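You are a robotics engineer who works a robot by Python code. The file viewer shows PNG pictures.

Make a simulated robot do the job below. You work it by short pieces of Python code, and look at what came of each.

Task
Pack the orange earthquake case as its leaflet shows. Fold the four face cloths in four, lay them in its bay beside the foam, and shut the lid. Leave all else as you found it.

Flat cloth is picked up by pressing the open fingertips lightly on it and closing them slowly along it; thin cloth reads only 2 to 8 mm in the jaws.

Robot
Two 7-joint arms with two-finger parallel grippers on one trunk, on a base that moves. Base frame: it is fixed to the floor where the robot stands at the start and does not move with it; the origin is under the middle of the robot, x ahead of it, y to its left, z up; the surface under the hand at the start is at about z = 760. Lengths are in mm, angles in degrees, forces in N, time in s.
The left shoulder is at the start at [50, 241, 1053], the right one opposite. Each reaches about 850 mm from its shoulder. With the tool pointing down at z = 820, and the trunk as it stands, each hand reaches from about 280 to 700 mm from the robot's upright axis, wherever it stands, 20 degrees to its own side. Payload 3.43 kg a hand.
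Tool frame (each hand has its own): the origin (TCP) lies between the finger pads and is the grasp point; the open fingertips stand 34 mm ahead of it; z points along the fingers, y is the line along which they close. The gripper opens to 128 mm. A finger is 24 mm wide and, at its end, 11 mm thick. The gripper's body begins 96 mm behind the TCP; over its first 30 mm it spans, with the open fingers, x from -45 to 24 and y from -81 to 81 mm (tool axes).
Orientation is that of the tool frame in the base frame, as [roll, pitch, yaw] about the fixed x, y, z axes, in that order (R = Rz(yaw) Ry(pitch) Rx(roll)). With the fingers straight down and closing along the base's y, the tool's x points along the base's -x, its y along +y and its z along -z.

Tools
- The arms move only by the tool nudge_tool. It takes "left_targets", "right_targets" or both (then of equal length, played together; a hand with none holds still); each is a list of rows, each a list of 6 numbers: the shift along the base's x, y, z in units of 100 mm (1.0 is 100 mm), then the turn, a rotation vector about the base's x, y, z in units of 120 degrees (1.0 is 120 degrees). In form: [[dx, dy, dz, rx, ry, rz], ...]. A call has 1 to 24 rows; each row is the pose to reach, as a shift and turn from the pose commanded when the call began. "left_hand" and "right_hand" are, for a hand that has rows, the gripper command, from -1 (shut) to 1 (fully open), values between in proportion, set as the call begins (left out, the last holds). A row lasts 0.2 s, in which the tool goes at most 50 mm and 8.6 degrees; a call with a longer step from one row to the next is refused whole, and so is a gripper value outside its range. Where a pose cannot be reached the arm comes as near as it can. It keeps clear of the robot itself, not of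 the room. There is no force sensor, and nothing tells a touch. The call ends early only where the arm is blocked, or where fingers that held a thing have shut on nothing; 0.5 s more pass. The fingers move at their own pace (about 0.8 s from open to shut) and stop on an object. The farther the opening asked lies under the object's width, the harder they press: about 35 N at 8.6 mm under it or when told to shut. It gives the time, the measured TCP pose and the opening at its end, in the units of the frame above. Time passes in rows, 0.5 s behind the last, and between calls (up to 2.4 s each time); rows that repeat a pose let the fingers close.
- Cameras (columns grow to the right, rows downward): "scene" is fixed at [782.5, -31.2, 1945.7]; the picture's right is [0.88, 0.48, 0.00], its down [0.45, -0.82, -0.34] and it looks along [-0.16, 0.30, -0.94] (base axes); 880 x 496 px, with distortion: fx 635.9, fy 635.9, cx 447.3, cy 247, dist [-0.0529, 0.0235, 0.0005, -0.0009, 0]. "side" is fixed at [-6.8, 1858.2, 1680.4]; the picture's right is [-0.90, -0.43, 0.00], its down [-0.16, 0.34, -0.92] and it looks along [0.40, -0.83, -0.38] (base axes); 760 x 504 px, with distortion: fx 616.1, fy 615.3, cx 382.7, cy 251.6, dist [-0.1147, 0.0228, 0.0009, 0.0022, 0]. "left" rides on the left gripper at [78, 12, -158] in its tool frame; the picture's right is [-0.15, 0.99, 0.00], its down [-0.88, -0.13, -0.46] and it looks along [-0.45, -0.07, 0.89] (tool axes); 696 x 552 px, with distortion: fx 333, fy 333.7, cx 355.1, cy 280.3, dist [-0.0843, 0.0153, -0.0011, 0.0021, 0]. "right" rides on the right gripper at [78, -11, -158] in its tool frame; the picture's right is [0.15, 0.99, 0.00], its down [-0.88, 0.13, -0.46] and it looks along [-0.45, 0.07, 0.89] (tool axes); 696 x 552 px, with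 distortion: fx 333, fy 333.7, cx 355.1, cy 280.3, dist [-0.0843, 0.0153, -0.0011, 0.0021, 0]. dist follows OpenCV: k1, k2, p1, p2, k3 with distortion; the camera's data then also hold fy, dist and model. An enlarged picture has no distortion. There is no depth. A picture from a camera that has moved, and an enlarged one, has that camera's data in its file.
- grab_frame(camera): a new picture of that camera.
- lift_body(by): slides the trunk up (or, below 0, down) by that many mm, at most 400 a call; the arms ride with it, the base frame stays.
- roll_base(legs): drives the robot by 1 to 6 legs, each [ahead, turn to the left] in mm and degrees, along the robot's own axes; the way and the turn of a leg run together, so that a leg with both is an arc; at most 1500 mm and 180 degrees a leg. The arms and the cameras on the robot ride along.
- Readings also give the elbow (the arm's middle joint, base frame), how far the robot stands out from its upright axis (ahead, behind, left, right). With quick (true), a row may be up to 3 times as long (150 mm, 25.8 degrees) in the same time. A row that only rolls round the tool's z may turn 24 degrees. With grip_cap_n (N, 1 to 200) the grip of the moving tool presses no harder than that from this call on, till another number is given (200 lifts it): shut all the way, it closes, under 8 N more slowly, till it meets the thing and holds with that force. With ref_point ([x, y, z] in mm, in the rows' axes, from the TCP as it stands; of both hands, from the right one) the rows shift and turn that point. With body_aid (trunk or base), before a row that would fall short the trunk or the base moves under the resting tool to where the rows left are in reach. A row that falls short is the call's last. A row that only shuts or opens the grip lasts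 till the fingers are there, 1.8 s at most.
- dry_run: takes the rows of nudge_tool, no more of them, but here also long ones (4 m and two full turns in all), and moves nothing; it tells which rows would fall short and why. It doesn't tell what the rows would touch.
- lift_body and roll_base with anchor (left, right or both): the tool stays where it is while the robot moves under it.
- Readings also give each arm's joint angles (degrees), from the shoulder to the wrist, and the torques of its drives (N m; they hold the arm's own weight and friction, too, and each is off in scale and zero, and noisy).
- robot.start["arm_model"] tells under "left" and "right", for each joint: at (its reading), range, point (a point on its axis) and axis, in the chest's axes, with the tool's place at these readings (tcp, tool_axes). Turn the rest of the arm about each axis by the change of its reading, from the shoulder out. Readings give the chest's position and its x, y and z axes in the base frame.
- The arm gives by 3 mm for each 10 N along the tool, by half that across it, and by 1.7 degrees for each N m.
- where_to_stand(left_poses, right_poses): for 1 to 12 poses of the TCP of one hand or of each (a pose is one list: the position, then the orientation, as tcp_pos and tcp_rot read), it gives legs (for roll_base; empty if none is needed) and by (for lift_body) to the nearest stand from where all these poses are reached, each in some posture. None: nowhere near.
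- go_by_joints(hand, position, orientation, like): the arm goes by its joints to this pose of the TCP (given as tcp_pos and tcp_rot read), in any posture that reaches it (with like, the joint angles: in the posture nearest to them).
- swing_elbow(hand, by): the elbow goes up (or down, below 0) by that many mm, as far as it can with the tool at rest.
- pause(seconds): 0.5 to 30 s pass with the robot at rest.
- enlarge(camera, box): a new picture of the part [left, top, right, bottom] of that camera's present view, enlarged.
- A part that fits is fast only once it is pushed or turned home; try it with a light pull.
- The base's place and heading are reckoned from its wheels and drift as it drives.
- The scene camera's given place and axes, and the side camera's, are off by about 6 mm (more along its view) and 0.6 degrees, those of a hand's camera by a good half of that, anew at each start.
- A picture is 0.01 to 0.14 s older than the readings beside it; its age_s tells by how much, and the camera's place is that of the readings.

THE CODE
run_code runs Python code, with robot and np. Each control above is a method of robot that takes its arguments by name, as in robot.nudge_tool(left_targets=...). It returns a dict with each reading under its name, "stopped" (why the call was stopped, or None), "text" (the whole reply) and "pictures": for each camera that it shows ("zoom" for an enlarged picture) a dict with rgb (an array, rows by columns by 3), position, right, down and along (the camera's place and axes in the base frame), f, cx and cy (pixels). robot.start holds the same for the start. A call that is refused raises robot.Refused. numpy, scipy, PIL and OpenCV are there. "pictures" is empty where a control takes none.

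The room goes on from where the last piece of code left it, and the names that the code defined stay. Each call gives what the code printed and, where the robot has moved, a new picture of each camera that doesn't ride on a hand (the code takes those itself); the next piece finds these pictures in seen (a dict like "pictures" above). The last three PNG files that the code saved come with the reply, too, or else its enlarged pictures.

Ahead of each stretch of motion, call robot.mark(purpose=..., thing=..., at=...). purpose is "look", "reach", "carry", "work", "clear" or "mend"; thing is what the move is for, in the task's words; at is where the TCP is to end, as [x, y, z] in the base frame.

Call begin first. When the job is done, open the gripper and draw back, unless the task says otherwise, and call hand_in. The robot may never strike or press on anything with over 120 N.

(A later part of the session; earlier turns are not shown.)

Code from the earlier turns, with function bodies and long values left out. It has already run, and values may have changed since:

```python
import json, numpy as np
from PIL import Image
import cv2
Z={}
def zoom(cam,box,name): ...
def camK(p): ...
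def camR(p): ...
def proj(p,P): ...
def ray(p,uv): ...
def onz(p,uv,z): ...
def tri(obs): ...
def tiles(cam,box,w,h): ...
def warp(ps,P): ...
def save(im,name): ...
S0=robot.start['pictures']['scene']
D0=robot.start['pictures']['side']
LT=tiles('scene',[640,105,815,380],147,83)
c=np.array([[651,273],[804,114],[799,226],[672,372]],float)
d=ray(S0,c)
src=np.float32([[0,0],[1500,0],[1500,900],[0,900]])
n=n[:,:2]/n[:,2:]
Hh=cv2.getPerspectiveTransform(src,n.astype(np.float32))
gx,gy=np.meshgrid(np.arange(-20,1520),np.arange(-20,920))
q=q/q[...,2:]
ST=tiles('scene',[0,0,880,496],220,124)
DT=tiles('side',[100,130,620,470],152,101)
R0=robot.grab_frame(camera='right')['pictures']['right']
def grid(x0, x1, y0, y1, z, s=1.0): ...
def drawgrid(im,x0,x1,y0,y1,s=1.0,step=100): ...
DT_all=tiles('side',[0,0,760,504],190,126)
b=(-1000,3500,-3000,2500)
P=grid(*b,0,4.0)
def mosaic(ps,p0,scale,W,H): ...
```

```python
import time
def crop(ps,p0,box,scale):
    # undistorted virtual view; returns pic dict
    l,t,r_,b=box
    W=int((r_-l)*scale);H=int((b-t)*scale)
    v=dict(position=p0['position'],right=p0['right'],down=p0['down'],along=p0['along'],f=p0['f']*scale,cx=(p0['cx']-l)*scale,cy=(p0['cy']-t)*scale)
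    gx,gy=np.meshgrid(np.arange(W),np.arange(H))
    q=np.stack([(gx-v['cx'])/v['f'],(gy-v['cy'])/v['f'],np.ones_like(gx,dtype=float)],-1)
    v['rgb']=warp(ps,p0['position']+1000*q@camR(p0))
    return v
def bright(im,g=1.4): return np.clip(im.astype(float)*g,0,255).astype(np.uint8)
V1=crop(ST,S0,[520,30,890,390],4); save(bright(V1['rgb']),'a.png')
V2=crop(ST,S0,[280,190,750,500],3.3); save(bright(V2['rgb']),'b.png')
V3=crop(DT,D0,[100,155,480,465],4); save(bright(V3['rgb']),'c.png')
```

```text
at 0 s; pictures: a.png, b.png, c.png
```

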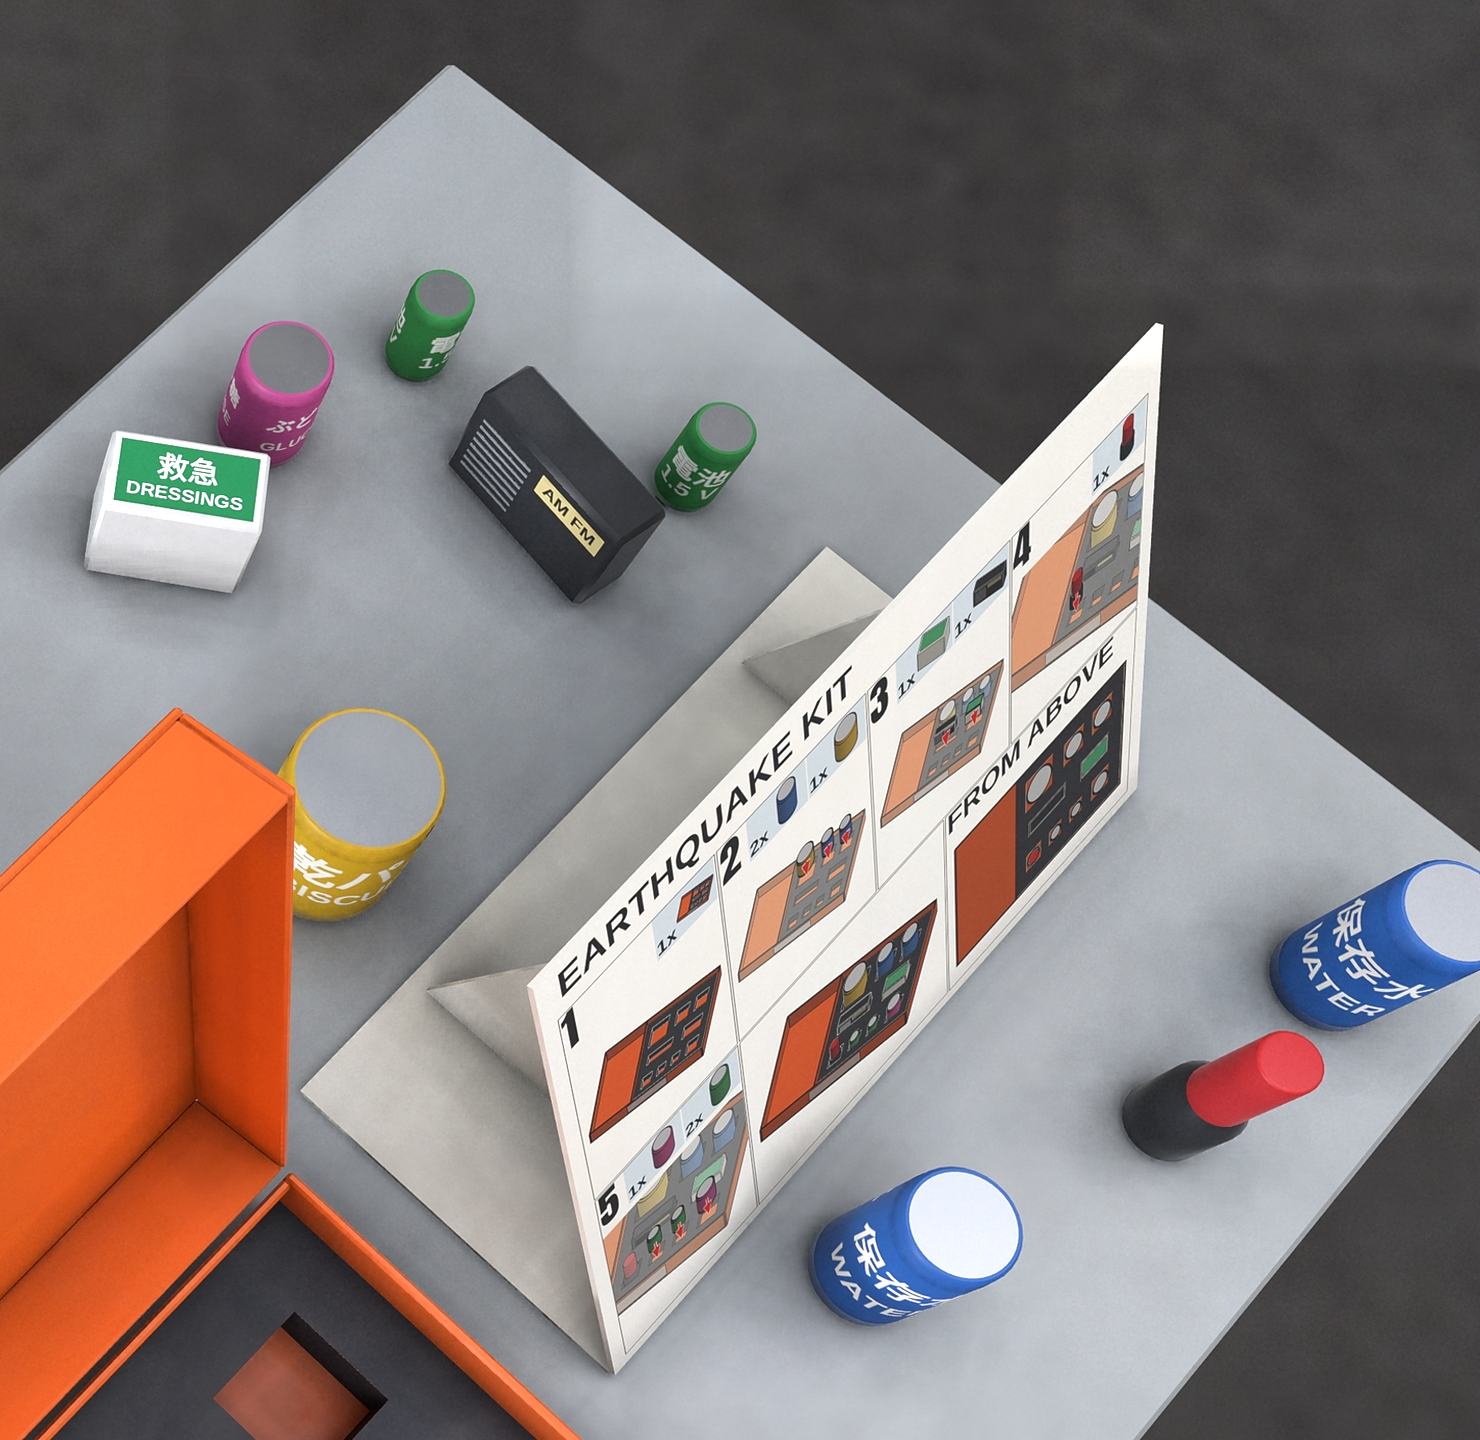

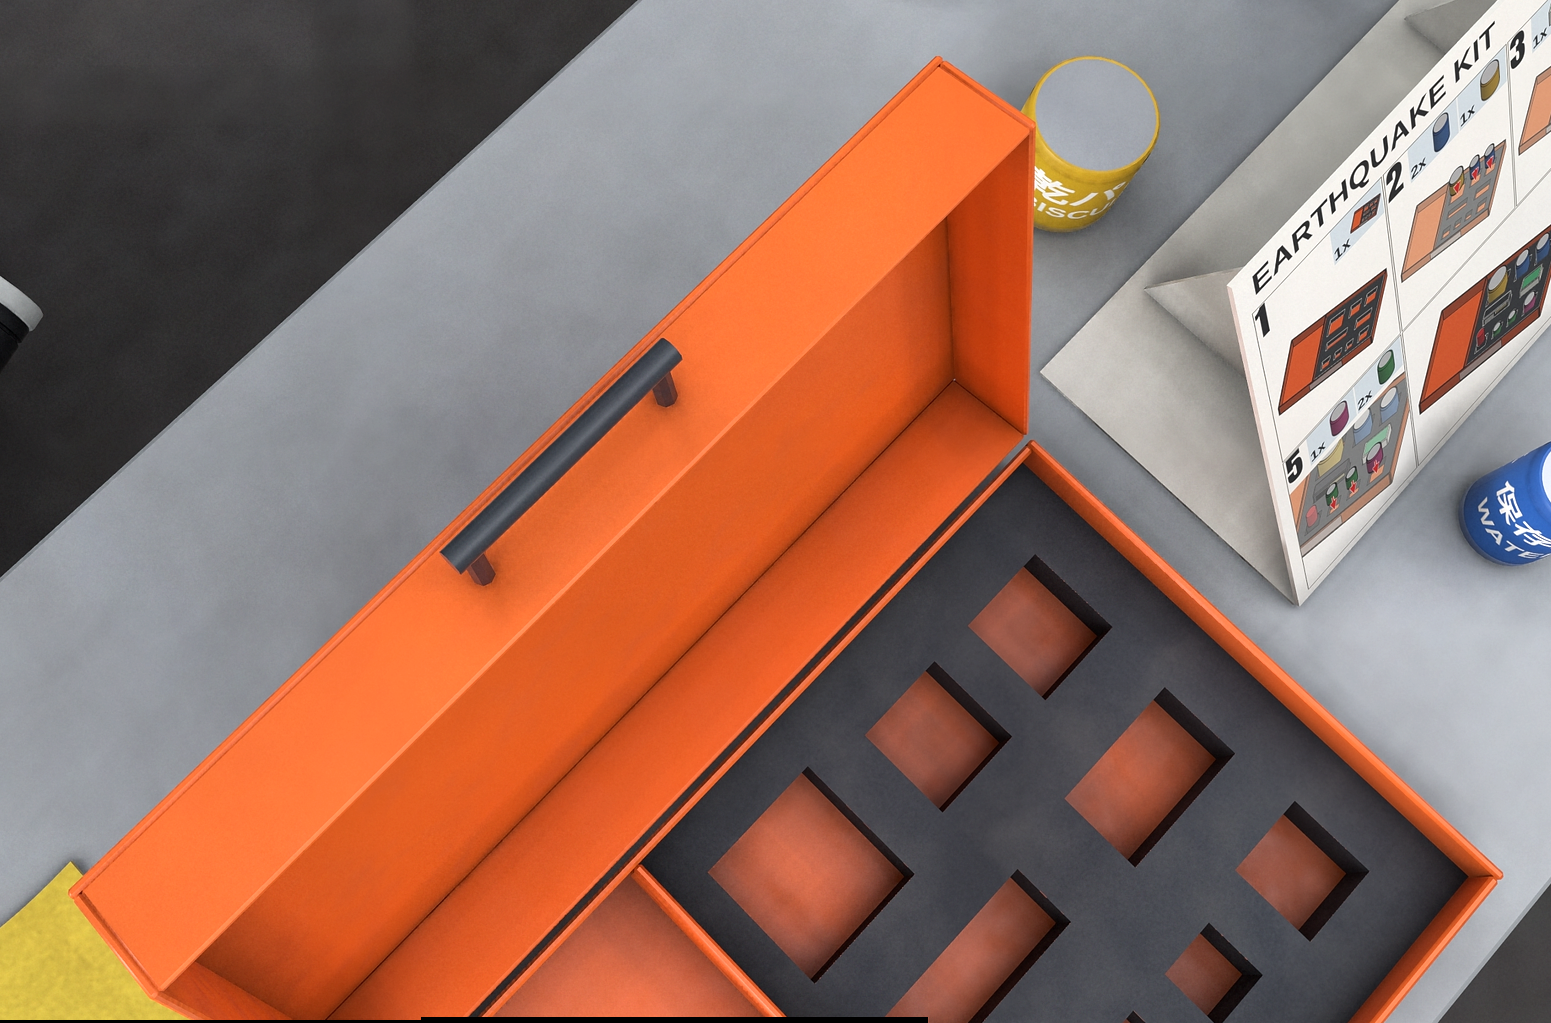

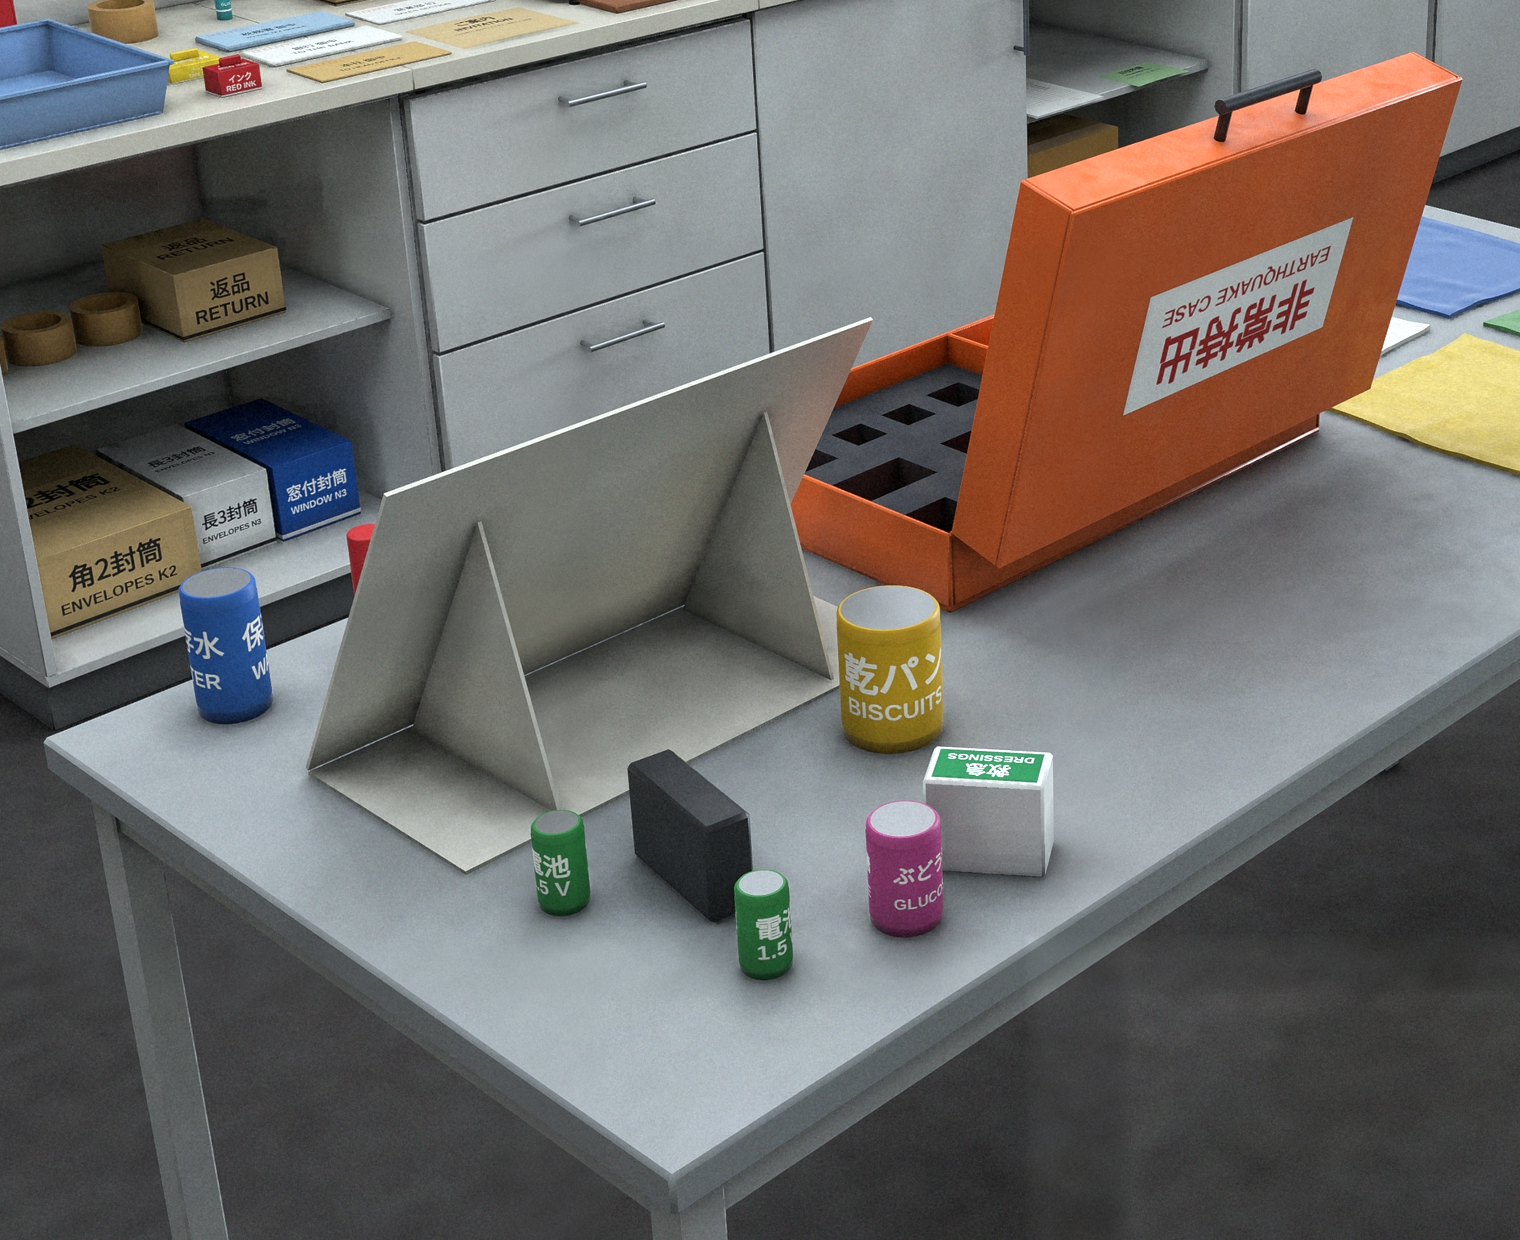

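```python
from scipy.optimize import least_squares
from scipy.spatial.transform import Rotation as Rot
def adj(p,d):
    q=dict(p); R=camR(p)@Rot.from_rotvec(np.radians(d[3:6])).as_matrix().T
    q['position']=p['position']+d[:3]; q['right'],q['down'],q['along']=R; return q
Z['z1']=robot.enlarge(camera='scene', box=[630,100,830,380])['pictures']['zoom']
pts={
'tabBR':([(V1,(451,66)),(V3,(672,1175))],760),
'leafBase':([(V1,(827,547)),(V3,(468,870))],762),
'leafTR':([(V1,(1158,323)),(V3,(384,494))],None),
'leafTL':([(V1,(528,985)),(V3,(870,318))],None),
'gusL':([(V1,(428,990)),(V3,(833,680))],762),
'lidRB':([(V2,(939,58)),(V3,(1072,211))],None),
'lidRF':([(V2,(1035,125)),(V3,(1023,182))],None),
'lidLB':([(V2,(70,893)),(V3,(1462,78))],None),
'lidLF':([(V2,(156,998)),(V3,(1414,53))],None),
'caseBR':([(V2,(1031,441)),(V3,(950,535))],None),
'dTL':([(V1,(123,438)),(V3,(1038,782))],None),
'dTR':([(V1,(261,457)),(V3,(931,778))],None),
'dBR':([(V1,(252,521)),(V3,(942,748))],None),
'dBL':([(V1,(115,499)),(V3,(1044,754))],None),
'bisc':([(V1,(368,778)),(V3,(889,606))],None),
'gluc':([(V1,(289,358)),(V3,(904,818))],None),
'bat1':([(V1,(444,293)),(V3,(762,883))],None),
'bat2':([(V1,(727,427)),(V3,(558,822))],None),
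'watB':([(Z['z1'],(836,281)),(V3,(218,581))],None),
'pkD_FL':([(V2,(1135,866)),(V3,(900,457))],None),
'hdlR':([(V2,(673,349)),(V3,(1220,107))],None),
'hdlL':([(V2,(451,562)),(V3,(1318,77))],None),
'rad1':([(V1,(528,367)),(V3,(709,827))],None),
'rad2':([(V1,(666,513)),(V3,(629,763))],None),
'rad3':([(V1,(487,391)),(V3,(749,815))],None),
}
names=list(pts)
isS=lambda p: abs(p['position'][0]-782.5)<1
X0=np.array([tri(pts[n][0])[0] for n in names])
def res(x):
    r=[x[0:3]/6,x[3:6]/0.45,x[6:9]/6,x[9:12]/0.45];X=x[12:].reshape(-1,3)
    for n,Xi in zip(names,X):
        for p,uv in pts[n][0]:
            q=adj(p,x[0:6] if isS(p) else x[6:12])
            r.append((proj(q,Xi)-uv)/2.0)
        if pts[n][1]: r.append([(Xi[2]-pts[n][1])/1.0])
    return np.concatenate(r)
sol=least_squares(res,np.r_[np.zeros(12),X0.ravel()],loss='soft_l1')
dS,dD=sol.x[:6],sol.x[6:12];print(dS.round(2),dD.round(2),sol.cost)
XX=dict(zip(names,sol.x[12:].reshape(-1,3)))
e=XX['lidRB']-XX['lidLB'];print('ang',np.degrees(np.arctan2(e[1],e[0])))
TH=np.arctan2(e[1],e[0])-np.pi/2
def Rz(a): return np.array([[np.cos(a),-np.sin(a),0],[np.sin(a),np.cos(a),0],[0,0,1]])
toT=lambda P: np.asarray(P,float)@Rz(TH)
frT=lambda P: np.asarray(P,float)@Rz(TH).T
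np.set_printoptions(suppress=True,precision=1,linewidth=160)
for n in names: print(n,XX[n],toT(XX[n]),tri([(adj(p,dS if isS(p) else dD),uv) for p,uv in pts[n][0]])[1])
```

```text
[-2.33  1.9  10.28  0.31  0.3   0.76] [ 2.32 -1.9  -1.22  0.04  0.07 -0.13] 8.072294310307818
ang 73.96680104642786
tabBR [688.2 980.9 759.9] [ 390.5 1132.8  759.9] [0.4, 0.4]
leafBase [982.2 795.4 762.4] [ 724.4 1035.7  762.4] [0.7, 0.7]
leafTR [1022.1  784.8 1023.4] [ 765.6 1036.5 1023.4] [0.3, 0.3]
leafTL [ 906.9  382.3 1022.2] [ 766.   617.9 1022.2] [1.0, 1.0]
gusL [900.2 470.5 761.6] [735.2 700.8 761.6] [0.1, 0.1]
lidRB [ 744.   369.9 1126. ] [ 612.9  561.  1126. ] [0.6, 0.6]
lidRF [ 792.5  356.3 1137.3] [ 663.3  561.4 1137.3] [0.7, 0.7]
lidLB [ 609.3  -98.9 1123.4] [ 612.9   73.3 1123.4] [0.6, 0.6]
lidLF [ 659.3 -112.6 1135.9] [ 664.8   73.9 1135.9] [0.4, 0.4]
caseBR [874.9 331.8 827. ] [749.2 560.5 827. ] [0.1, 0.1]
dTL [641.1 633.  829.8] [441.3 785.4 829.8] [0.2, 0.2]
dTR [706.3 657.7 829.3] [497.2 827.2 829.3] [0.1, 0.1]
dBR [717.9 622.5 829.9] [518.  796.6 829.9] [0.2, 0.2]
dBL [653.2 600.1 829.8] [462.  757.2 829.8] [0.1, 0.1]
bisc [823.9 510.3 859.6] [650.9 718.  859.6] [0.1, 0.1]
gluc [694.4 713.3 834. ] [470.4 877.4 834. ] [0.1, 0.1]
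bat1 [746.8 796.6 821.1] [497.8 971.9 821.1] [0.2, 0.2]
bat2 [903.5 794.5 821. ] [ 648.9 1013.1  821. ] [0.8, 0.8]
watB [1279.8  691.5  862.5] [1039.1 1018.   862.5] [2.4, 2.4]
pkD_FL [1021.6  161.1  797.4] [937.4 437.  797.4] [0.2, 0.2]
hdlR [ 709.   189.5 1160.1] [ 629.1  378.  1160.1] [0.2, 0.2]
hdlL [ 675.2   74.4 1159.1] [ 628.4  258.  1159.1] [0.4, 0.4]
rad1 [802.2 770.6 830.8] [558.2 962.2 830.8] [0.2, 0.2]
rad2 [894.8 727.7 830. ] [659.  946.6 830. ] [0.0, 0.0]
rad3 [789.1 747.4 830.3] [552.  936.3 830.3] [0.8, 0.8]
at 0 s; pictures: 084_zoom.png
```

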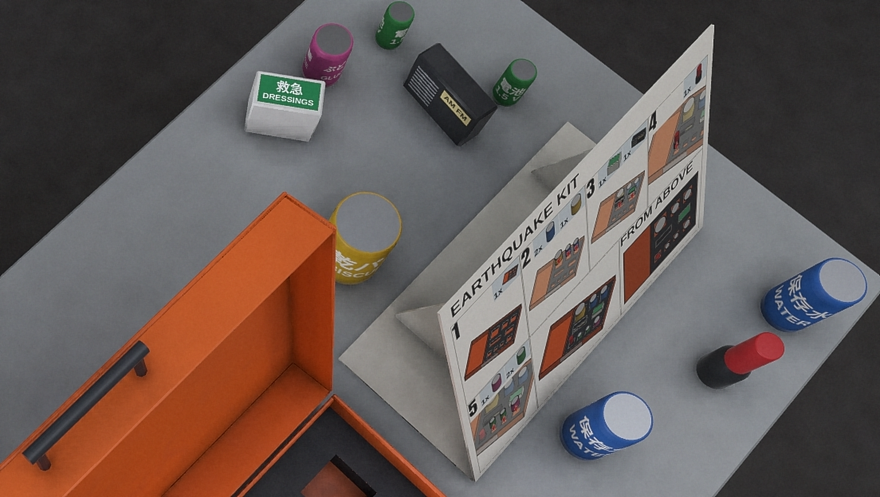

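```python
A1=adj(V1,dS);A2=adj(V2,dS);A3=adj(V3,dD);AZ=adj(Z['z1'],dS)
zf=797.4
pk={'bisc':[(807,767),(914,874),(814,982),(708,872)],
'watM':[(934,662),(1011,736),(943,811),(866,736)],
'watR':[(1035,554),(1111,627),(1046,699),(968,626)],
'dress':[(1165,688),(1234,753),(1135,866),(1065,798)],
'gluc':[(1295,802),(1369,872),(1310,940),(1236,870)],
'batR':[(1209,923),(1261,973),(1218,1022),(1165,973)],
'radio':[(1018,870),(1071,921)]}
PK={}
for k,v in pk.items():
    Q=toT(onz(A2,v,zf));PK[k]=Q;print(k,Q[:,:2].tolist() if 0 else Q[:,:2].round(1).tolist(),Q.mean(0))
print('case FR',toT(onz(A2,(1503,877),827)),'div',toT(onz(A2,(640,868),827)),'hinge',toT(onz(A2,(1028,433),829)))
print('div front (side)',toT(onz(A3,(949,335),827)),'case back left bottom',toT(onz(A3,(1319,430),760)))
for nm,uv in dict(t1=(451,66),t2=(1150,597),t3=(1142,1438),t4=(1478,1020),t5=(0,468),l1=(613,1372),l2=(1136,792),l3=(301,1090)).items(): print(nm,toT(onz(A1,uv,760)))
print('tab FR',toT(onz(A3,(45,742),760)))
print('watA',toT(onz(A1,(963,1226),863)),'torch',[toT(onz(A1,(1290,1064),z)) for z in (860,870,875,880)])
print('torch base',toT(onz(A1,(1172,1113),762)))
print('torch side',tri([(A1,(1290,1064)),(A3,(369,531))]))
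AR=R0
for nm,cs in dict(green=[(52,94),(187,152),(163,265),(45,221)],yellow=[(210,160),(336,214),(290,316)],blue=[(50,238),(48,327)],white=[(288,331)],tab=[(30,329)]).items():
    print(nm,toT(onz(R0,cs,762)).round(0).tolist())
def gridT(x0,x1,y0,y1,z,s=1.0): return frT(grid(x0,x1,y0,y1,z,s))
STa=[adj(p,dS) for p in ST]; DTa=[adj(p,dD) for p in DT]
b=(380,1120,0,1150)
save(drawgrid(bright(warp(STa,gridT(*b,zf,0.75))),*b,0.75,100),'a.png')
```

```text
bisc [[782.4, 350.7], [858.9, 351.2], [858.5, 274.9], [782.5, 274.7]] [820.6 312.9 797.4]
watM [[792.8, 440.2], [847.9, 440.6], [848.3, 385.7], [793.5, 385.1]] [820.6 412.9 797.4]
watR [[792.5, 523.8], [847.9, 523.2], [848.3, 468.7], [792.9, 467.9]] [820.4 495.9 797.4]
dress [[889.5, 519.1], [937.2, 519.1], [937.5, 437.1], [889.2, 437.0]] [913.3 478.1 797.4]
gluc [[975.9, 522.6], [1025.3, 522.5], [1024.7, 473.9], [975.9, 473.4]] [1000.5  498.1  797.4]
batR [[982.7, 442.9], [1017.1, 443.1], [1016.6, 408.9], [982.4, 407.7]] [999.7 425.7 797.4]
radio [[895.8, 391.7], [931.8, 392.3]] [913.8 392.  797.4]
case FR [1067.9  560.9  827. ] div [756.2 249.  827. ] hinge [745.1 562.1 829. ]
div front (side) [1059.9  253.7  827. ] case back left bottom [749.6  77.  760. ]
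t1 [ 390.3 1132.3  760. ]
t2 [ 859.9 1134.6  760. ]
t3 [1106.4  770.   760. ]
t4 [1104.9 1056.3  760. ]
t5 [388.3 762.6 760. ]
l1 [916.3 619.3 760. ]
l2 [ 918.2 1037.7  760. ]
l3 [725.  618.3 760. ]
tab FR [1095.7 1139.   760. ]
watA [969.5 740.4 863. ] torch [array([1028.5,  906. ,  860. ]), array([1026. ,  899.5,  870. ]), array([1024.7,  896.2,  875. ]), array([1023.5,  892.9,  880. ])]
torch base [1026.7  908.8  762. ]
torch side (array([1235.9,  583.2,  865.6]), [0.5, 0.5])
green [[546.0, -511.0, 762.0], [548.0, -261.0, 762.0], [791.0, -262.0, 762.0], [797.0, -515.0, 762.0]]
yellow [[545.0, -219.0, 762.0], [544.0, 28.0, 762.0], [797.0, 25.0, 762.0]]
blue [[832.0, -504.0, 762.0], [1084.0, -509.0, 762.0]]
white [[838.0, 34.0, 762.0]]
tab [[1113.0, -555.0, 762.0]]
at 0 s; pictures: a.png
```

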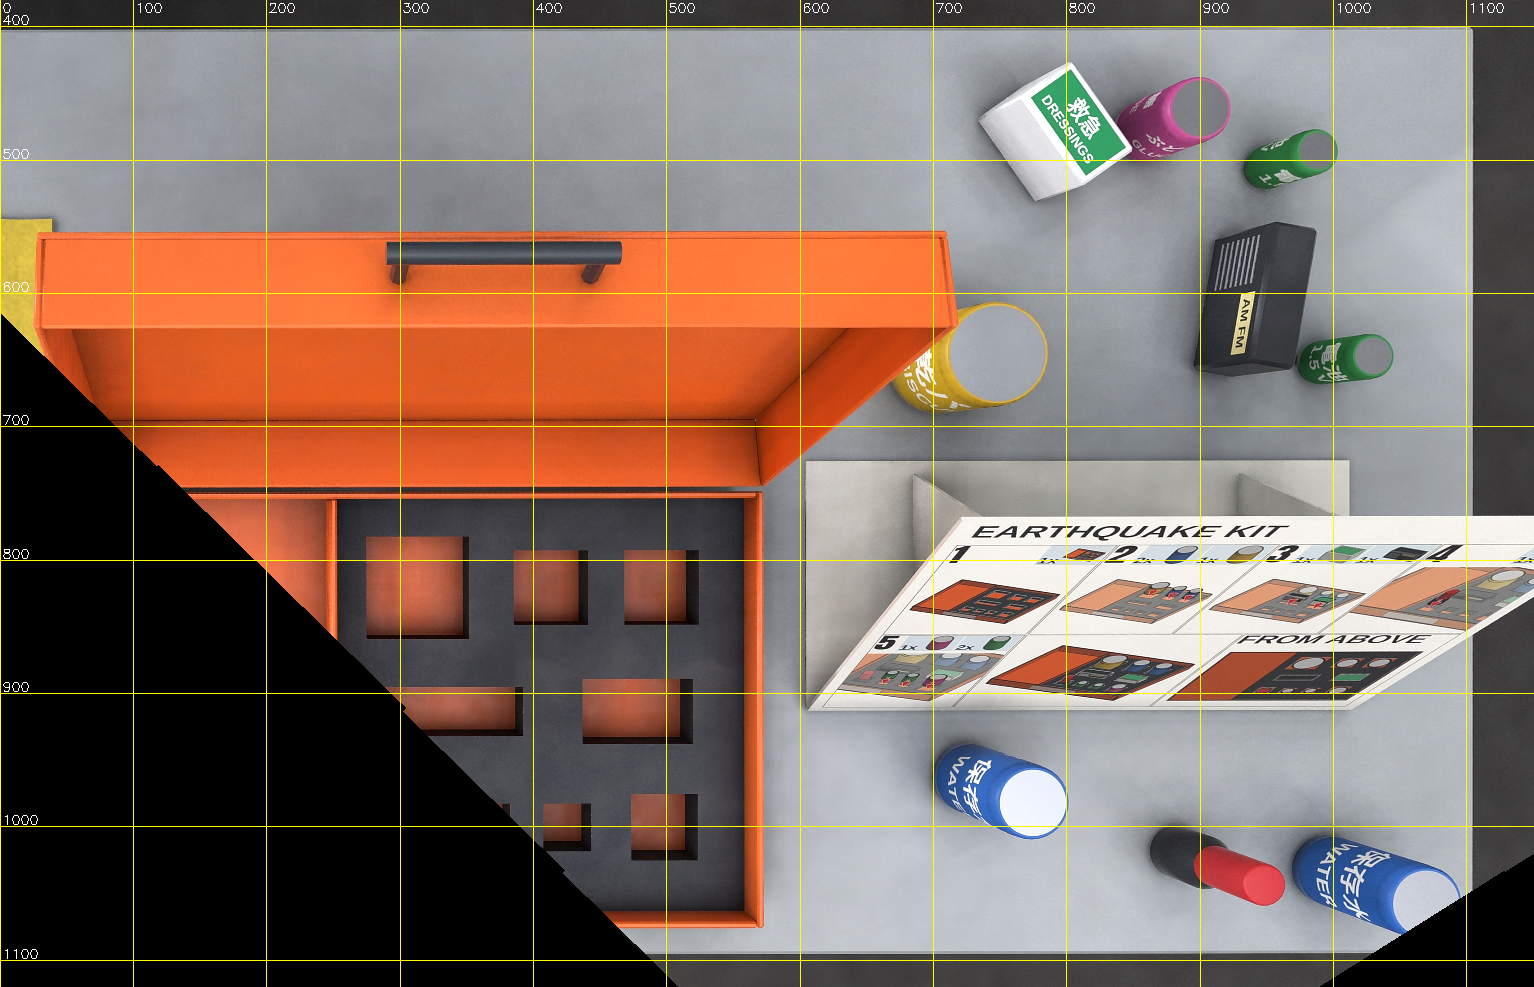

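```python
AM=robot.start['arm_model']
def fk(side,q,full=False):
    m=AM[side];R=np.eye(3);t=np.zeros(3);pts=[];axs=[]
    for i in range(7):
        a=np.array(m['axis'][i]);a=a/np.linalg.norm(a);p=np.array(m['point'][i])
        pts.append(R@p+t);axs.append(R@a)
        Ri=Rot.from_rotvec(a*np.radians(q[i]-m['at'][i])).as_matrix()
        t=R@(p-Ri@p)+t;R=R@Ri
    P=R@np.array(m['tcp'])+t;Rt=R@np.array(m['tool_axes']).T
    return (P,Rt,np.array(pts),np.array(axs)) if full else (P,Rt)
for s in AM:
    P,Rt,p,a=fk(s,AM[s]['at'],True)
    print(s,P,np.linalg.norm(p[3]-p[1]),np.linalg.norm(p[5]-p[3]),np.linalg.norm(P-p[5]))
    for q in ([0,0,0,2,0,0,0],[0,0,0,90,0,0,0],[30,20,0,90,0,0,0]):
        P,Rt,p,a=fk(s,q,True);print(q,P,p[3],p[5],Rt.round(2).tolist())
def Rdown(yaw,tilt=0,roll=0):
    # yaw: direction in which the hand camera looks; tilt>0 leans the fingertips that way
    R0_=np.array([[-1,0,0],[0,1,0],[0,0,-1.]])
    return Rz(np.radians(yaw))@Rot.from_euler('y',-tilt,degrees=True).as_matrix()@Rot.from_euler('x',roll,degrees=True).as_matrix()@R0_
def ik(side,P,R,q0,elb=None,w=0.02,we=0.05):
    rg=np.array(AM[side]['range']);q0=np.clip(np.array(q0,float),rg[:,0]+.5,rg[:,1]-.5)
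    def f(q):
        p,r,pts,ax=fk(side,q,True)
        e=[p-P,Rot.from_matrix(r@R.T).as_rotvec()*300,(q-q0)*w*0.1]
        if elb is not None: e.append([(pts[3][2]-elb)*we*0.1])
        return np.concatenate(e)
    s=least_squares(f,q0,bounds=(rg[:,0],rg[:,1]),xtol=1e-6,ftol=1e-6,max_nfev=60)
    e=f(s.x);return s.x,np.linalg.norm(e[:6])
print(robot.dry_run(right_targets=[[0.5,0,-3.0,0,0,0]],left_targets=[[0.5,0,-3.0,0,0,0]])['text'])
```

```text
left [318.2 193.4 140.5] 310.683858608715 300.56661491256807 236.00095338790476
[0, 0, 0, 2, 0, 0, 0] [  68.8  241.2 -846.3] [  70.   241.2 -310. ] [  60.4  241.2 -610.5] [[-1.0, 0.0, 0.03], [0.0, 1.0, 0.0], [-0.03, 0.0, -1.0]]
[0, 0, 0, 90, 0, 0, 0] [ 605.9  241.2 -330. ] [  70.   241.2 -310. ] [ 369.9  241.2 -330.1] [[-0.0, -0.0, 1.0], [0.0, 1.0, 0.0], [-1.0, 0.0, -0.0]]
[30, 20, 0, 90, 0, 0, 0] [686.5 354.1   9.4] [ 213.   347.2 -242.3] [ 482.1  354.1 -108.6] [[0.47, -0.17, 0.87], [0.34, 0.94, 0.0], [-0.81, 0.3, 0.5]]
right [ 428.3 -103.6  166.6] 310.58322556120123 300.6698854225345 236.0009533879048
[0, 0, 0, 2, 0, 0, 0] [  68.8 -241.3 -846.3] [  70.  -241.2 -309.9] [  60.5 -241.1 -610.4] [[-1.0, -0.0, 0.03], [-0.0, 1.0, -0.0], [-0.03, -0.0, -1.0]]
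[0, 0, 0, 90, 0, 0, 0] [ 606.  -241.2 -329.9] [  70.  -241.2 -309.9] [ 370.  -241.1 -330. ] [[-0.0, 0.0, 1.0], [-0.0, 1.0, -0.0], [-1.0, -0.0, -0.0]]
[30, 20, 0, 90, 0, 0, 0] [ 686.5 -354.1    9.5] [ 213.  -347.2 -242.2] [ 482.2 -354.  -108.5] [[0.47, 0.17, 0.87], [-0.34, 0.94, -0.0], [-0.81, -0.3, 0.5]]
every row is in reach
at 0 s; pictures: scene, side
```

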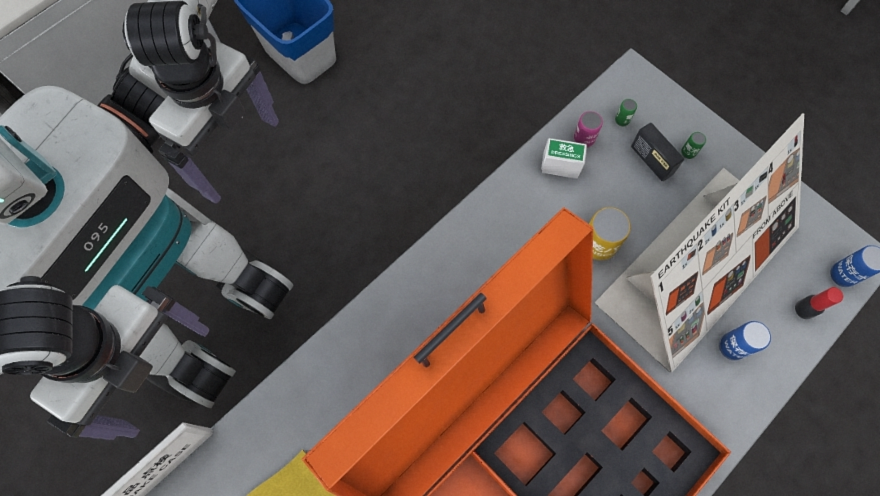

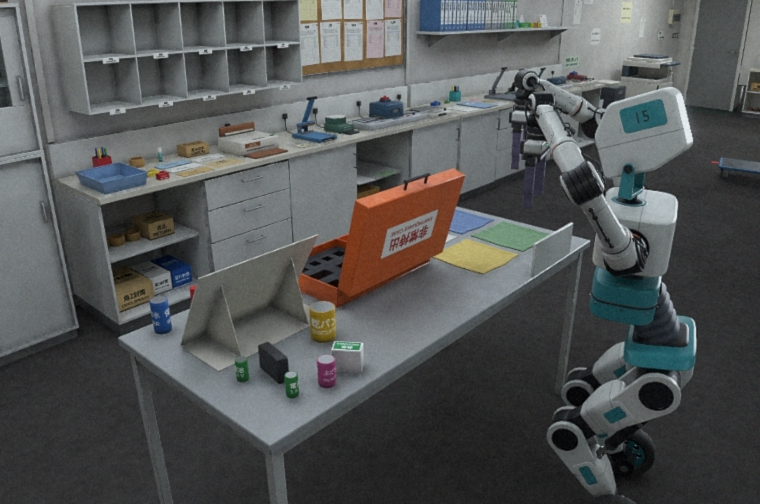

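```python
def toChest(stand,zc,P,R):
    Rb=Rz(np.radians(stand[2]));return Rb.T@(np.array(P,float)-[stand[0],stand[1],zc]),Rb.T@R
def test(side,stand,zc,P,yaw,q0,tilt=0,elb=None):
    p,r=toChest(stand,zc,P,Rdown(yaw,tilt));q,e=ik(side,p,r,q0,elb)
    el=Rz(np.radians(stand[2]))@fk(side,q,True)[2][3]+[stand[0],stand[1],zc]
    print(side,P,yaw,'q',q.round(0),'err %.1f'%e,'elbow',el.round(0));return q
qL=AM['left']['at'];qR=AM['right']['at']
for zc in (1053,1180):
    print('---',zc)
    B=(120,830,0)
    q=test('right',B,zc,(651,718,865),-10,qR); test('right',B,zc,(480,680,1000),-10,q)
    l=test('left',B,zc,(480,792,836),37,qL)
    F=(1330,470,180)
    for P,y in [((820,313,865),180),((820,413,870),180),((970,740,870),150),((1039,1018,870),120),((1000,292,870),180),((913,338,836),90),((1000,498,836),180)]:
        test('right',F,zc,P,y,q)
    for P,y in [((913,478,836),90),((1000,426,836),180)]:
        test('left',F,zc,P,y,l)
```

```text
--- 1053
right (651, 718, 865) -10 q [ 119.   16. -128.   78.  -55.   71. -124.] err 0.0 elbow [ 441.  521. 1188.]
right (480, 680, 1000) -10 q [ 143.   36. -117.  113.  -49.   84. -107.] err 0.0 elbow [ 332.  419. 1256.]
left (480, 792, 836) 37 q [ 128.   -3. -124.  101.  129.  -54.  116.] err 0.0 elbow [ 419. 1036. 1236.]
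right (820, 313, 865) 180 q [  96.  -23.  -90.   35.  -85.   92. -122.] err 13.7 elbow [1004.  572. 1082.]
right (820, 413, 870) 180 q [ 109.   -6. -111.   59.  -62.   81. -121.] err 0.0 elbow [ 988.  660. 1144.]
right (970, 740, 870) 150 q [ 143.   56. -141.  125.  -70.   72.  -96.] err 0.0 elbow [1156.  960. 1191.]
right (1039, 1018, 870) 120 q [ 122.  104. -105.  107.  -93.  107. -116.] err 0.0 elbow [1326. 1016. 1018.]
right (1000, 292, 870) 180 q [110. -19. -99.  75. -68.  81. -88.] err 0.0 elbow [1011.  589. 1148.]
right (913, 338, 836) 90 q [ 124.  -23. -131.   70.  -34.   62.  -26.] err 0.0 elbow [1041.  578. 1200.]
right (1000, 498, 836) 180 q [ 127.   11. -121.  117.  -63.   57.  -92.] err 0.0 elbow [1027.  754. 1228.]
left (913, 478, 836) 90 q [ 114.    8. -114.   94.  114.  -69.  -13.] err 0.0 elbow [ 993.  205. 1170.]
left (1000, 426, 836) 180 q [ 129.   12. -124.  119.  118.  -54.   86.] err 0.0 elbow [1036.  178. 1239.]
--- 1180
right (651, 718, 865) -10 q [ 105.   14. -131.   76.  -63.   59. -120.] err 0.0 elbow [ 468.  530. 1247.]
right (480, 680, 1000) -10 q [ 133.   35. -126.  123.  -64.   66.  -99.] err 0.0 elbow [ 371.  423. 1349.]
left (480, 792, 836) 37 q [ 106.   -4. -126.   98.  104.  -52.  129.] err 0.0 elbow [ 470. 1033. 1251.]
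right (820, 313, 865) 180 q [  80.  -23.  -90.   35.  -98.   83. -122.] err 15.7 elbow [1007.  572. 1133.]
right (820, 413, 870) 180 q [  92.   -6. -110.   58.  -77.   74. -118.] err 0.0 elbow [ 974.  659. 1184.]
right (970, 740, 870) 150 q [ 120.   55. -142.  124.  -90.   59.  -88.] err 0.0 elbow [1109.  958. 1260.]
right (1039, 1018, 870) 120 q [ 103.  104. -114.  107.  -96.   80. -116.] err 0.0 elbow [1335. 1016. 1159.]
right (1000, 292, 870) 180 q [  86.  -20. -100.   75.  -92.   81.  -85.] err 0.0 elbow [ 996.  589. 1154.]
right (913, 338, 836) 90 q [ 103.  -23. -131.   66.  -54.   56.  -17.] err 0.0 elbow [1005.  576. 1231.]
right (1000, 498, 836) 180 q [ 105.    8. -126.  113.  -88.   53.  -80.] err 0.0 elbow [ 979.  739. 1251.]
left (913, 478, 836) 90 q [  99.    4. -121.   91.  100.  -60.   -9.] err 0.0 elbow [ 972.  222. 1218.]
left (1000, 426, 836) 180 q [ 109.    8. -131.  116.   93.  -49.   99.] err 0.0 elbow [ 984.  200. 1270.]
at 0 s; pictures: none, as the robot has not moved
```

```python
from scipy.spatial.transform import Slerp
G=dict(th=TH,t=np.zeros(3))      # table axes -> told base frame
def B_(P): return np.asarray(P,float)@Rz(G['th']).T+G['t']
def T_(P): return (np.asarray(P,float)-G['t'])@Rz(G['th'])
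def BR(R): return Rz(G['th'])@R
st=dict(robot.start)
def upd(r):
    for k,v in r.items():
        if k not in('pictures',): st[k]=v
    return r
def pose(side): return np.array(st[side+'_tcp_pos'],float),Rot.from_euler('xyz',st[side+'_tcp_rot'],degrees=True).as_matrix()
def poseT(side):
    p,R=pose(side);return T_(p),Rz(G['th']).T@R
def ytr(R):
    M=R@np.diag([-1,1,-1.]);a=Rot.from_matrix(M).as_euler('ZYX',degrees=True);return np.array([a[0],-a[1],a[2]])
def standT():
    c=T_(st['chest position']);ax=np.array(st['chest axes'][0]);return np.array([c[0],c[1],np.degrees(np.arctan2(ax[1],ax[0])-G['th'])]),c[2]
def show():
    print('t',st['time_s'],'stopped',st['stopped'],'stand',*standT())
    for s in('left','right'):
        p,R=poseT(s);print(s,p,ytr(R),'w',st[s+'_grip_width'],'q',np.round(st[s+'_joint angles']),'elb',T_(st[s+'_elbow']).round(0))
def mark(purpose,thing,atT): robot.mark(purpose=purpose,thing=thing,at=[round(float(v),1) for v in B_(atT)])
def drive(legs,**k):
    r=upd(robot.roll_base(legs=[[float(a),float(b)] for a,b in legs],**k));CMD.clear();return r
def simlegs(s,legs):
    x,y,h=s;out=[]
    for d,a in legs:
        for i in range(50):
            hm=np.radians(h+a/100);x+=d/50*np.cos(hm);y+=d/50*np.sin(hm);h+=a/50
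        out.append((round(x),round(y),round(h,1)))
    return out
CMD={}
s0=standT()[0];legs=[[0,90-s0[2]],[735,0],[120*np.pi/2,-90]]
print(s0,simlegs(s0,legs))
mark('reach','biscuit tin',(651,718,865))
r=drive(legs);print(r['text']);show()
```

```text
[ 0.  0. 16.] [(0, 0, np.float64(90.0)), (0, 735, np.float64(90.0)), (120, 855, np.float64(0.0))]
time_s: 11.3
left_tcp_pos: [712.8, 890.6, 1193.3]
left_tcp_rot: [-179.9, -0.1, 164.7]
left_grip_width: 128.0
left_joint angles: [155.0, 36.5, -105.2, 88.6, 142.7, -115.2, 57.3]
left_joint torques: [8.16, -2.82, 3.21, -3.83, 0.04, -0.03, -0.01]
left_elbow: [622.0, 1140.0, 1287.0]
right_tcp_pos: [741.7, 574.9, 1219.8]
right_tcp_rot: [179.9, 0.1, 164.9]
right_grip_width: 128.0
right_joint angles: [148.7, 7.9, -118.5, 50.4, -34.5, 115.2, -139.8]
right_joint torques: [15.33, -0.16, 3.41, -3.64, -0.11, -0.07, -0.05]
right_elbow: [497.0, 473.0, 1312.0]
trunk travel left (down, up): [-224.0, 177.0]
robot x, y, heading: [351.8, 787.0, -15.1]
stands out: [480.0, 280.0, 480.0, 340.0]
chest position: [355.3, 787.2, 1053.1]
chest axes: [[0.9652, -0.2615, 0.0], [0.2615, 0.9652, -0.0001], [0.0001, 0.0001, 1.0]]
t 11.3 stopped None stand [124.1 854.7   0.9] 1053.1
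left [ 439.1 1052.8 1193.3] [ 0.7 -0.1 -0.1] w 128.0 q [ 155.   36. -105.   89.  143. -115.   57.] elb [ 283. 1267. 1287.]
right [ 554.1  757.4 1219.8] [0.9 0.1 0.1] w 128.0 q [ 149.    8. -118.   50.  -34.  115. -140.] elb [ 347.  592. 1312.]
at 11 s; pictures: scene, side
```

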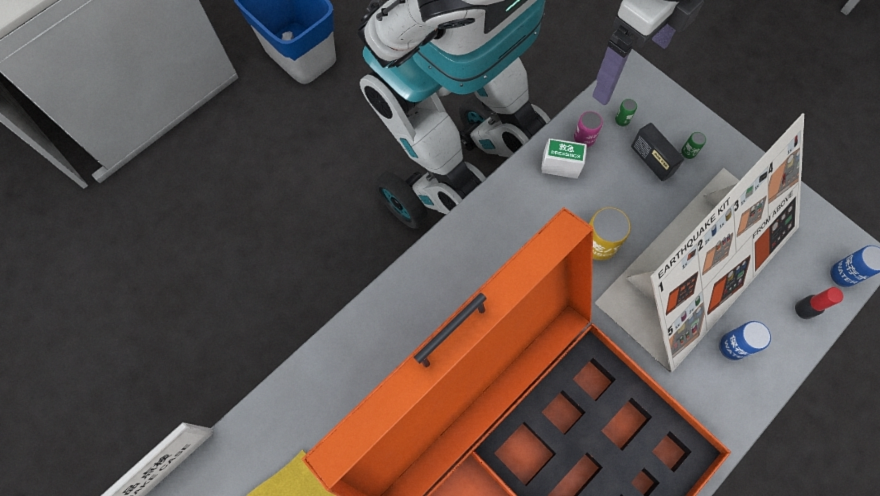

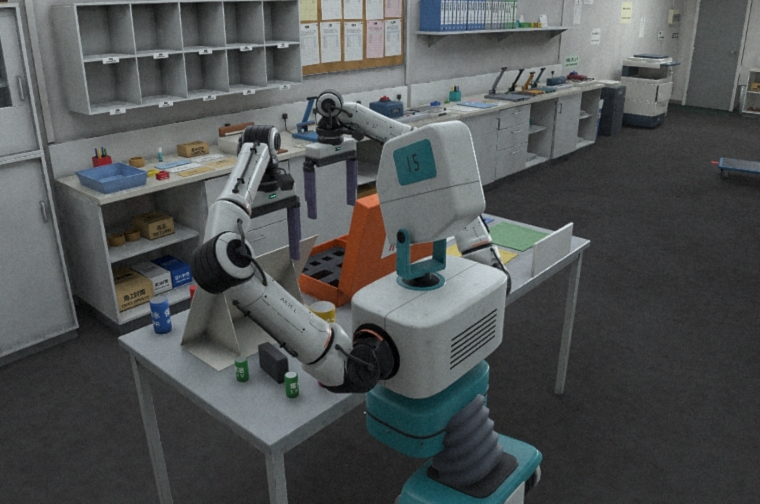

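```python
SH={}
MOUNT={'left':np.zeros(6),'right':np.zeros(6)}   # correction of the camera in the tool frame
def shot(side,name,hi=True,box=None,w=232,h=184):
    p=robot.grab_frame(camera=side)['pictures'][side]
    d=dict(side=side,raw=p,pose=pose(side),G=dict(G),w=st[side+'_grip_width'])
    if hi: d['tiles']=tiles(side,box or [0,0,696,400],w,h)
    SH[name]=d;return d
def camT(d,p=None,mount=None,g=None):
    # camera of a shot in table axes, with the mount correction
    p=p or d['raw'];m=MOUNT[d['side']] if mount is None else mount;g=g or d['G']
    P,R=d['pose'];Rc=camR(p)
    dR=R@Rot.from_rotvec(np.radians(m[3:])).as_matrix()@R.T
    pos=p['position']+R@m[:3];Rc=Rc@dR.T
    Rg=Rz(g['th'])
    if 'tilt' in g: Rg=Rg@Rot.from_rotvec(np.radians([g['tilt'][0],g['tilt'][1],0])).as_matrix()
    q=dict(p);q['position']=(pos-g['t'])@Rg;q['right'],q['down'],q['along']=Rc@Rg
    return q
def view(d,box=(0,0,696,400),scale=2):
    return crop(d['tiles'],d['raw'],box,scale)
a=shot('left','B1L');b=shot('right','B1R')
for d,n in((a,'a.png'),(b,'b.png')):
    d['v']=view(d);im=bright(d['v']['rgb'],1.15).copy();c=camT(d,d['v'])
    for k,X in XX.items():
        u=proj(c,toT(X))
        if 0<u[0]<1400 and 0<u[1]<800: cv2.circle(im,tuple(int(round(x)) for x in u),3,(255,0,0),-1)
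    save(im,n)
```

```text
at 11 s; pictures: a.png, b.png
```

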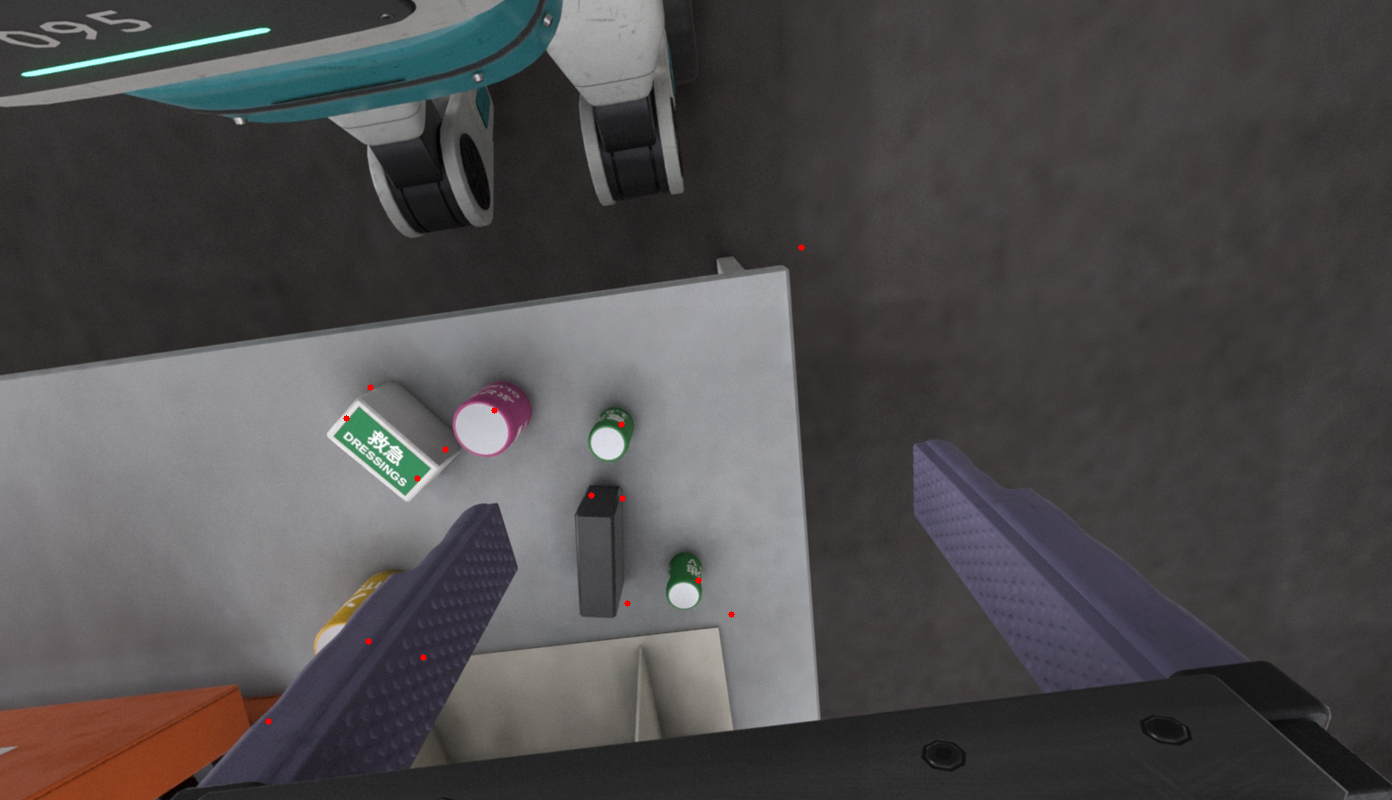

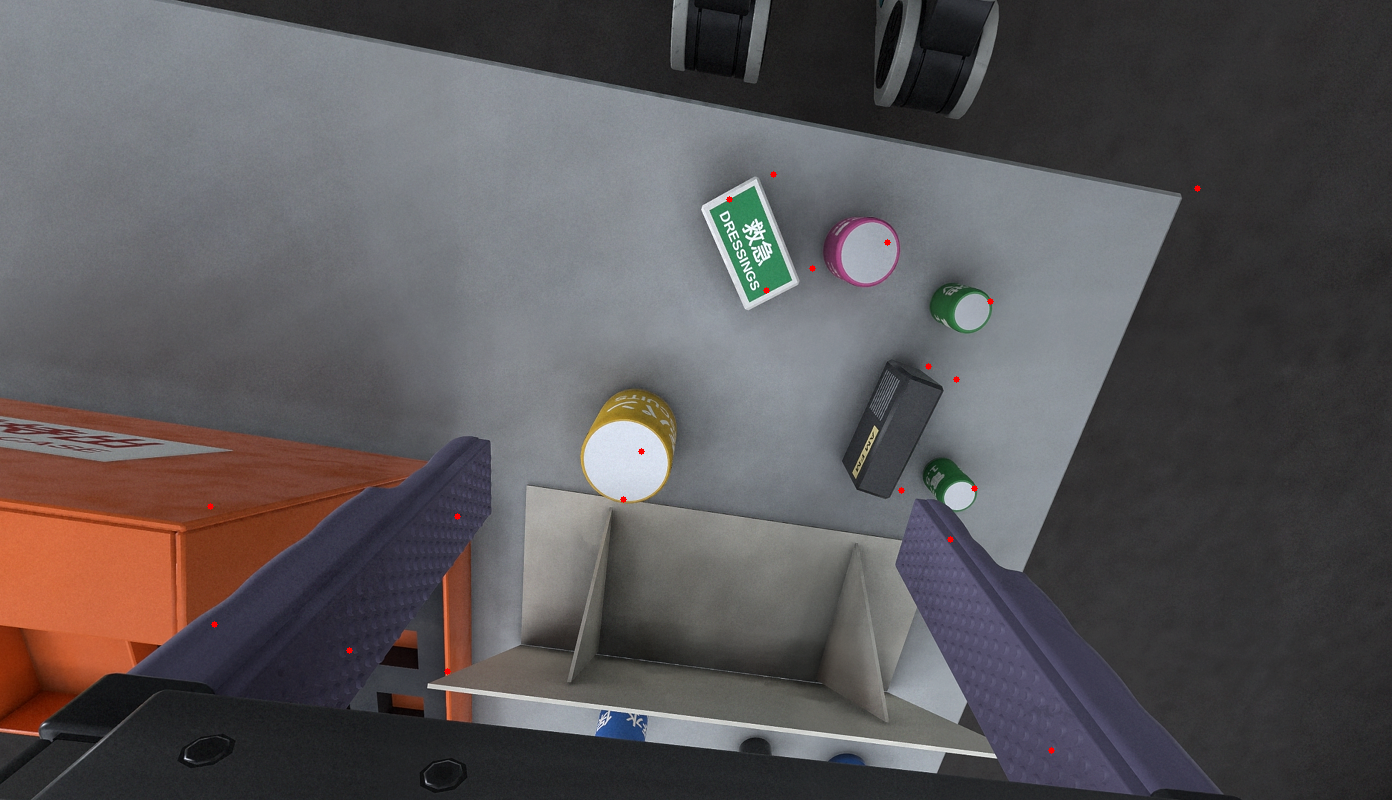

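```python
def toolpt(d,X):
    P,R=d['pose'];return np.asarray(X,float)@R.T+P
def label(v,box0,step=50):
    im=v['rgb'].copy();return im
rows=[];FV={}
for d in(a,b):
    row=[]
    for sg in(-1,1):
        u=proj(d['v'],toolpt(d,[0,sg*64,34]))/2
        box=[int(u[0])-40,int(u[1])-40,int(u[0])+40,int(u[1])+40]
        z=robot.enlarge(camera=d['side'],box=[box[0]-15,box[1]-10,box[2]+15,box[3]+10])['pictures']['zoom']
        v=crop([z],d['raw'],box,7);FV[d['side'],sg]=v;im=bright(v['rgb'],1.5).copy()
        for x in(-12,12):
            for y in(64,75):
                for zz in(34,0):
                    uu=proj(v,toolpt(d,[x,sg*y,zz]));cv2.circle(im,tuple(int(round(t)) for t in uu),2,(255,0,0),-1)
        row.append(im)
    rows.append(np.hstack(row))
save(np.vstack(rows),'a.png')
```

```text
at 11 s; pictures: a.png
```

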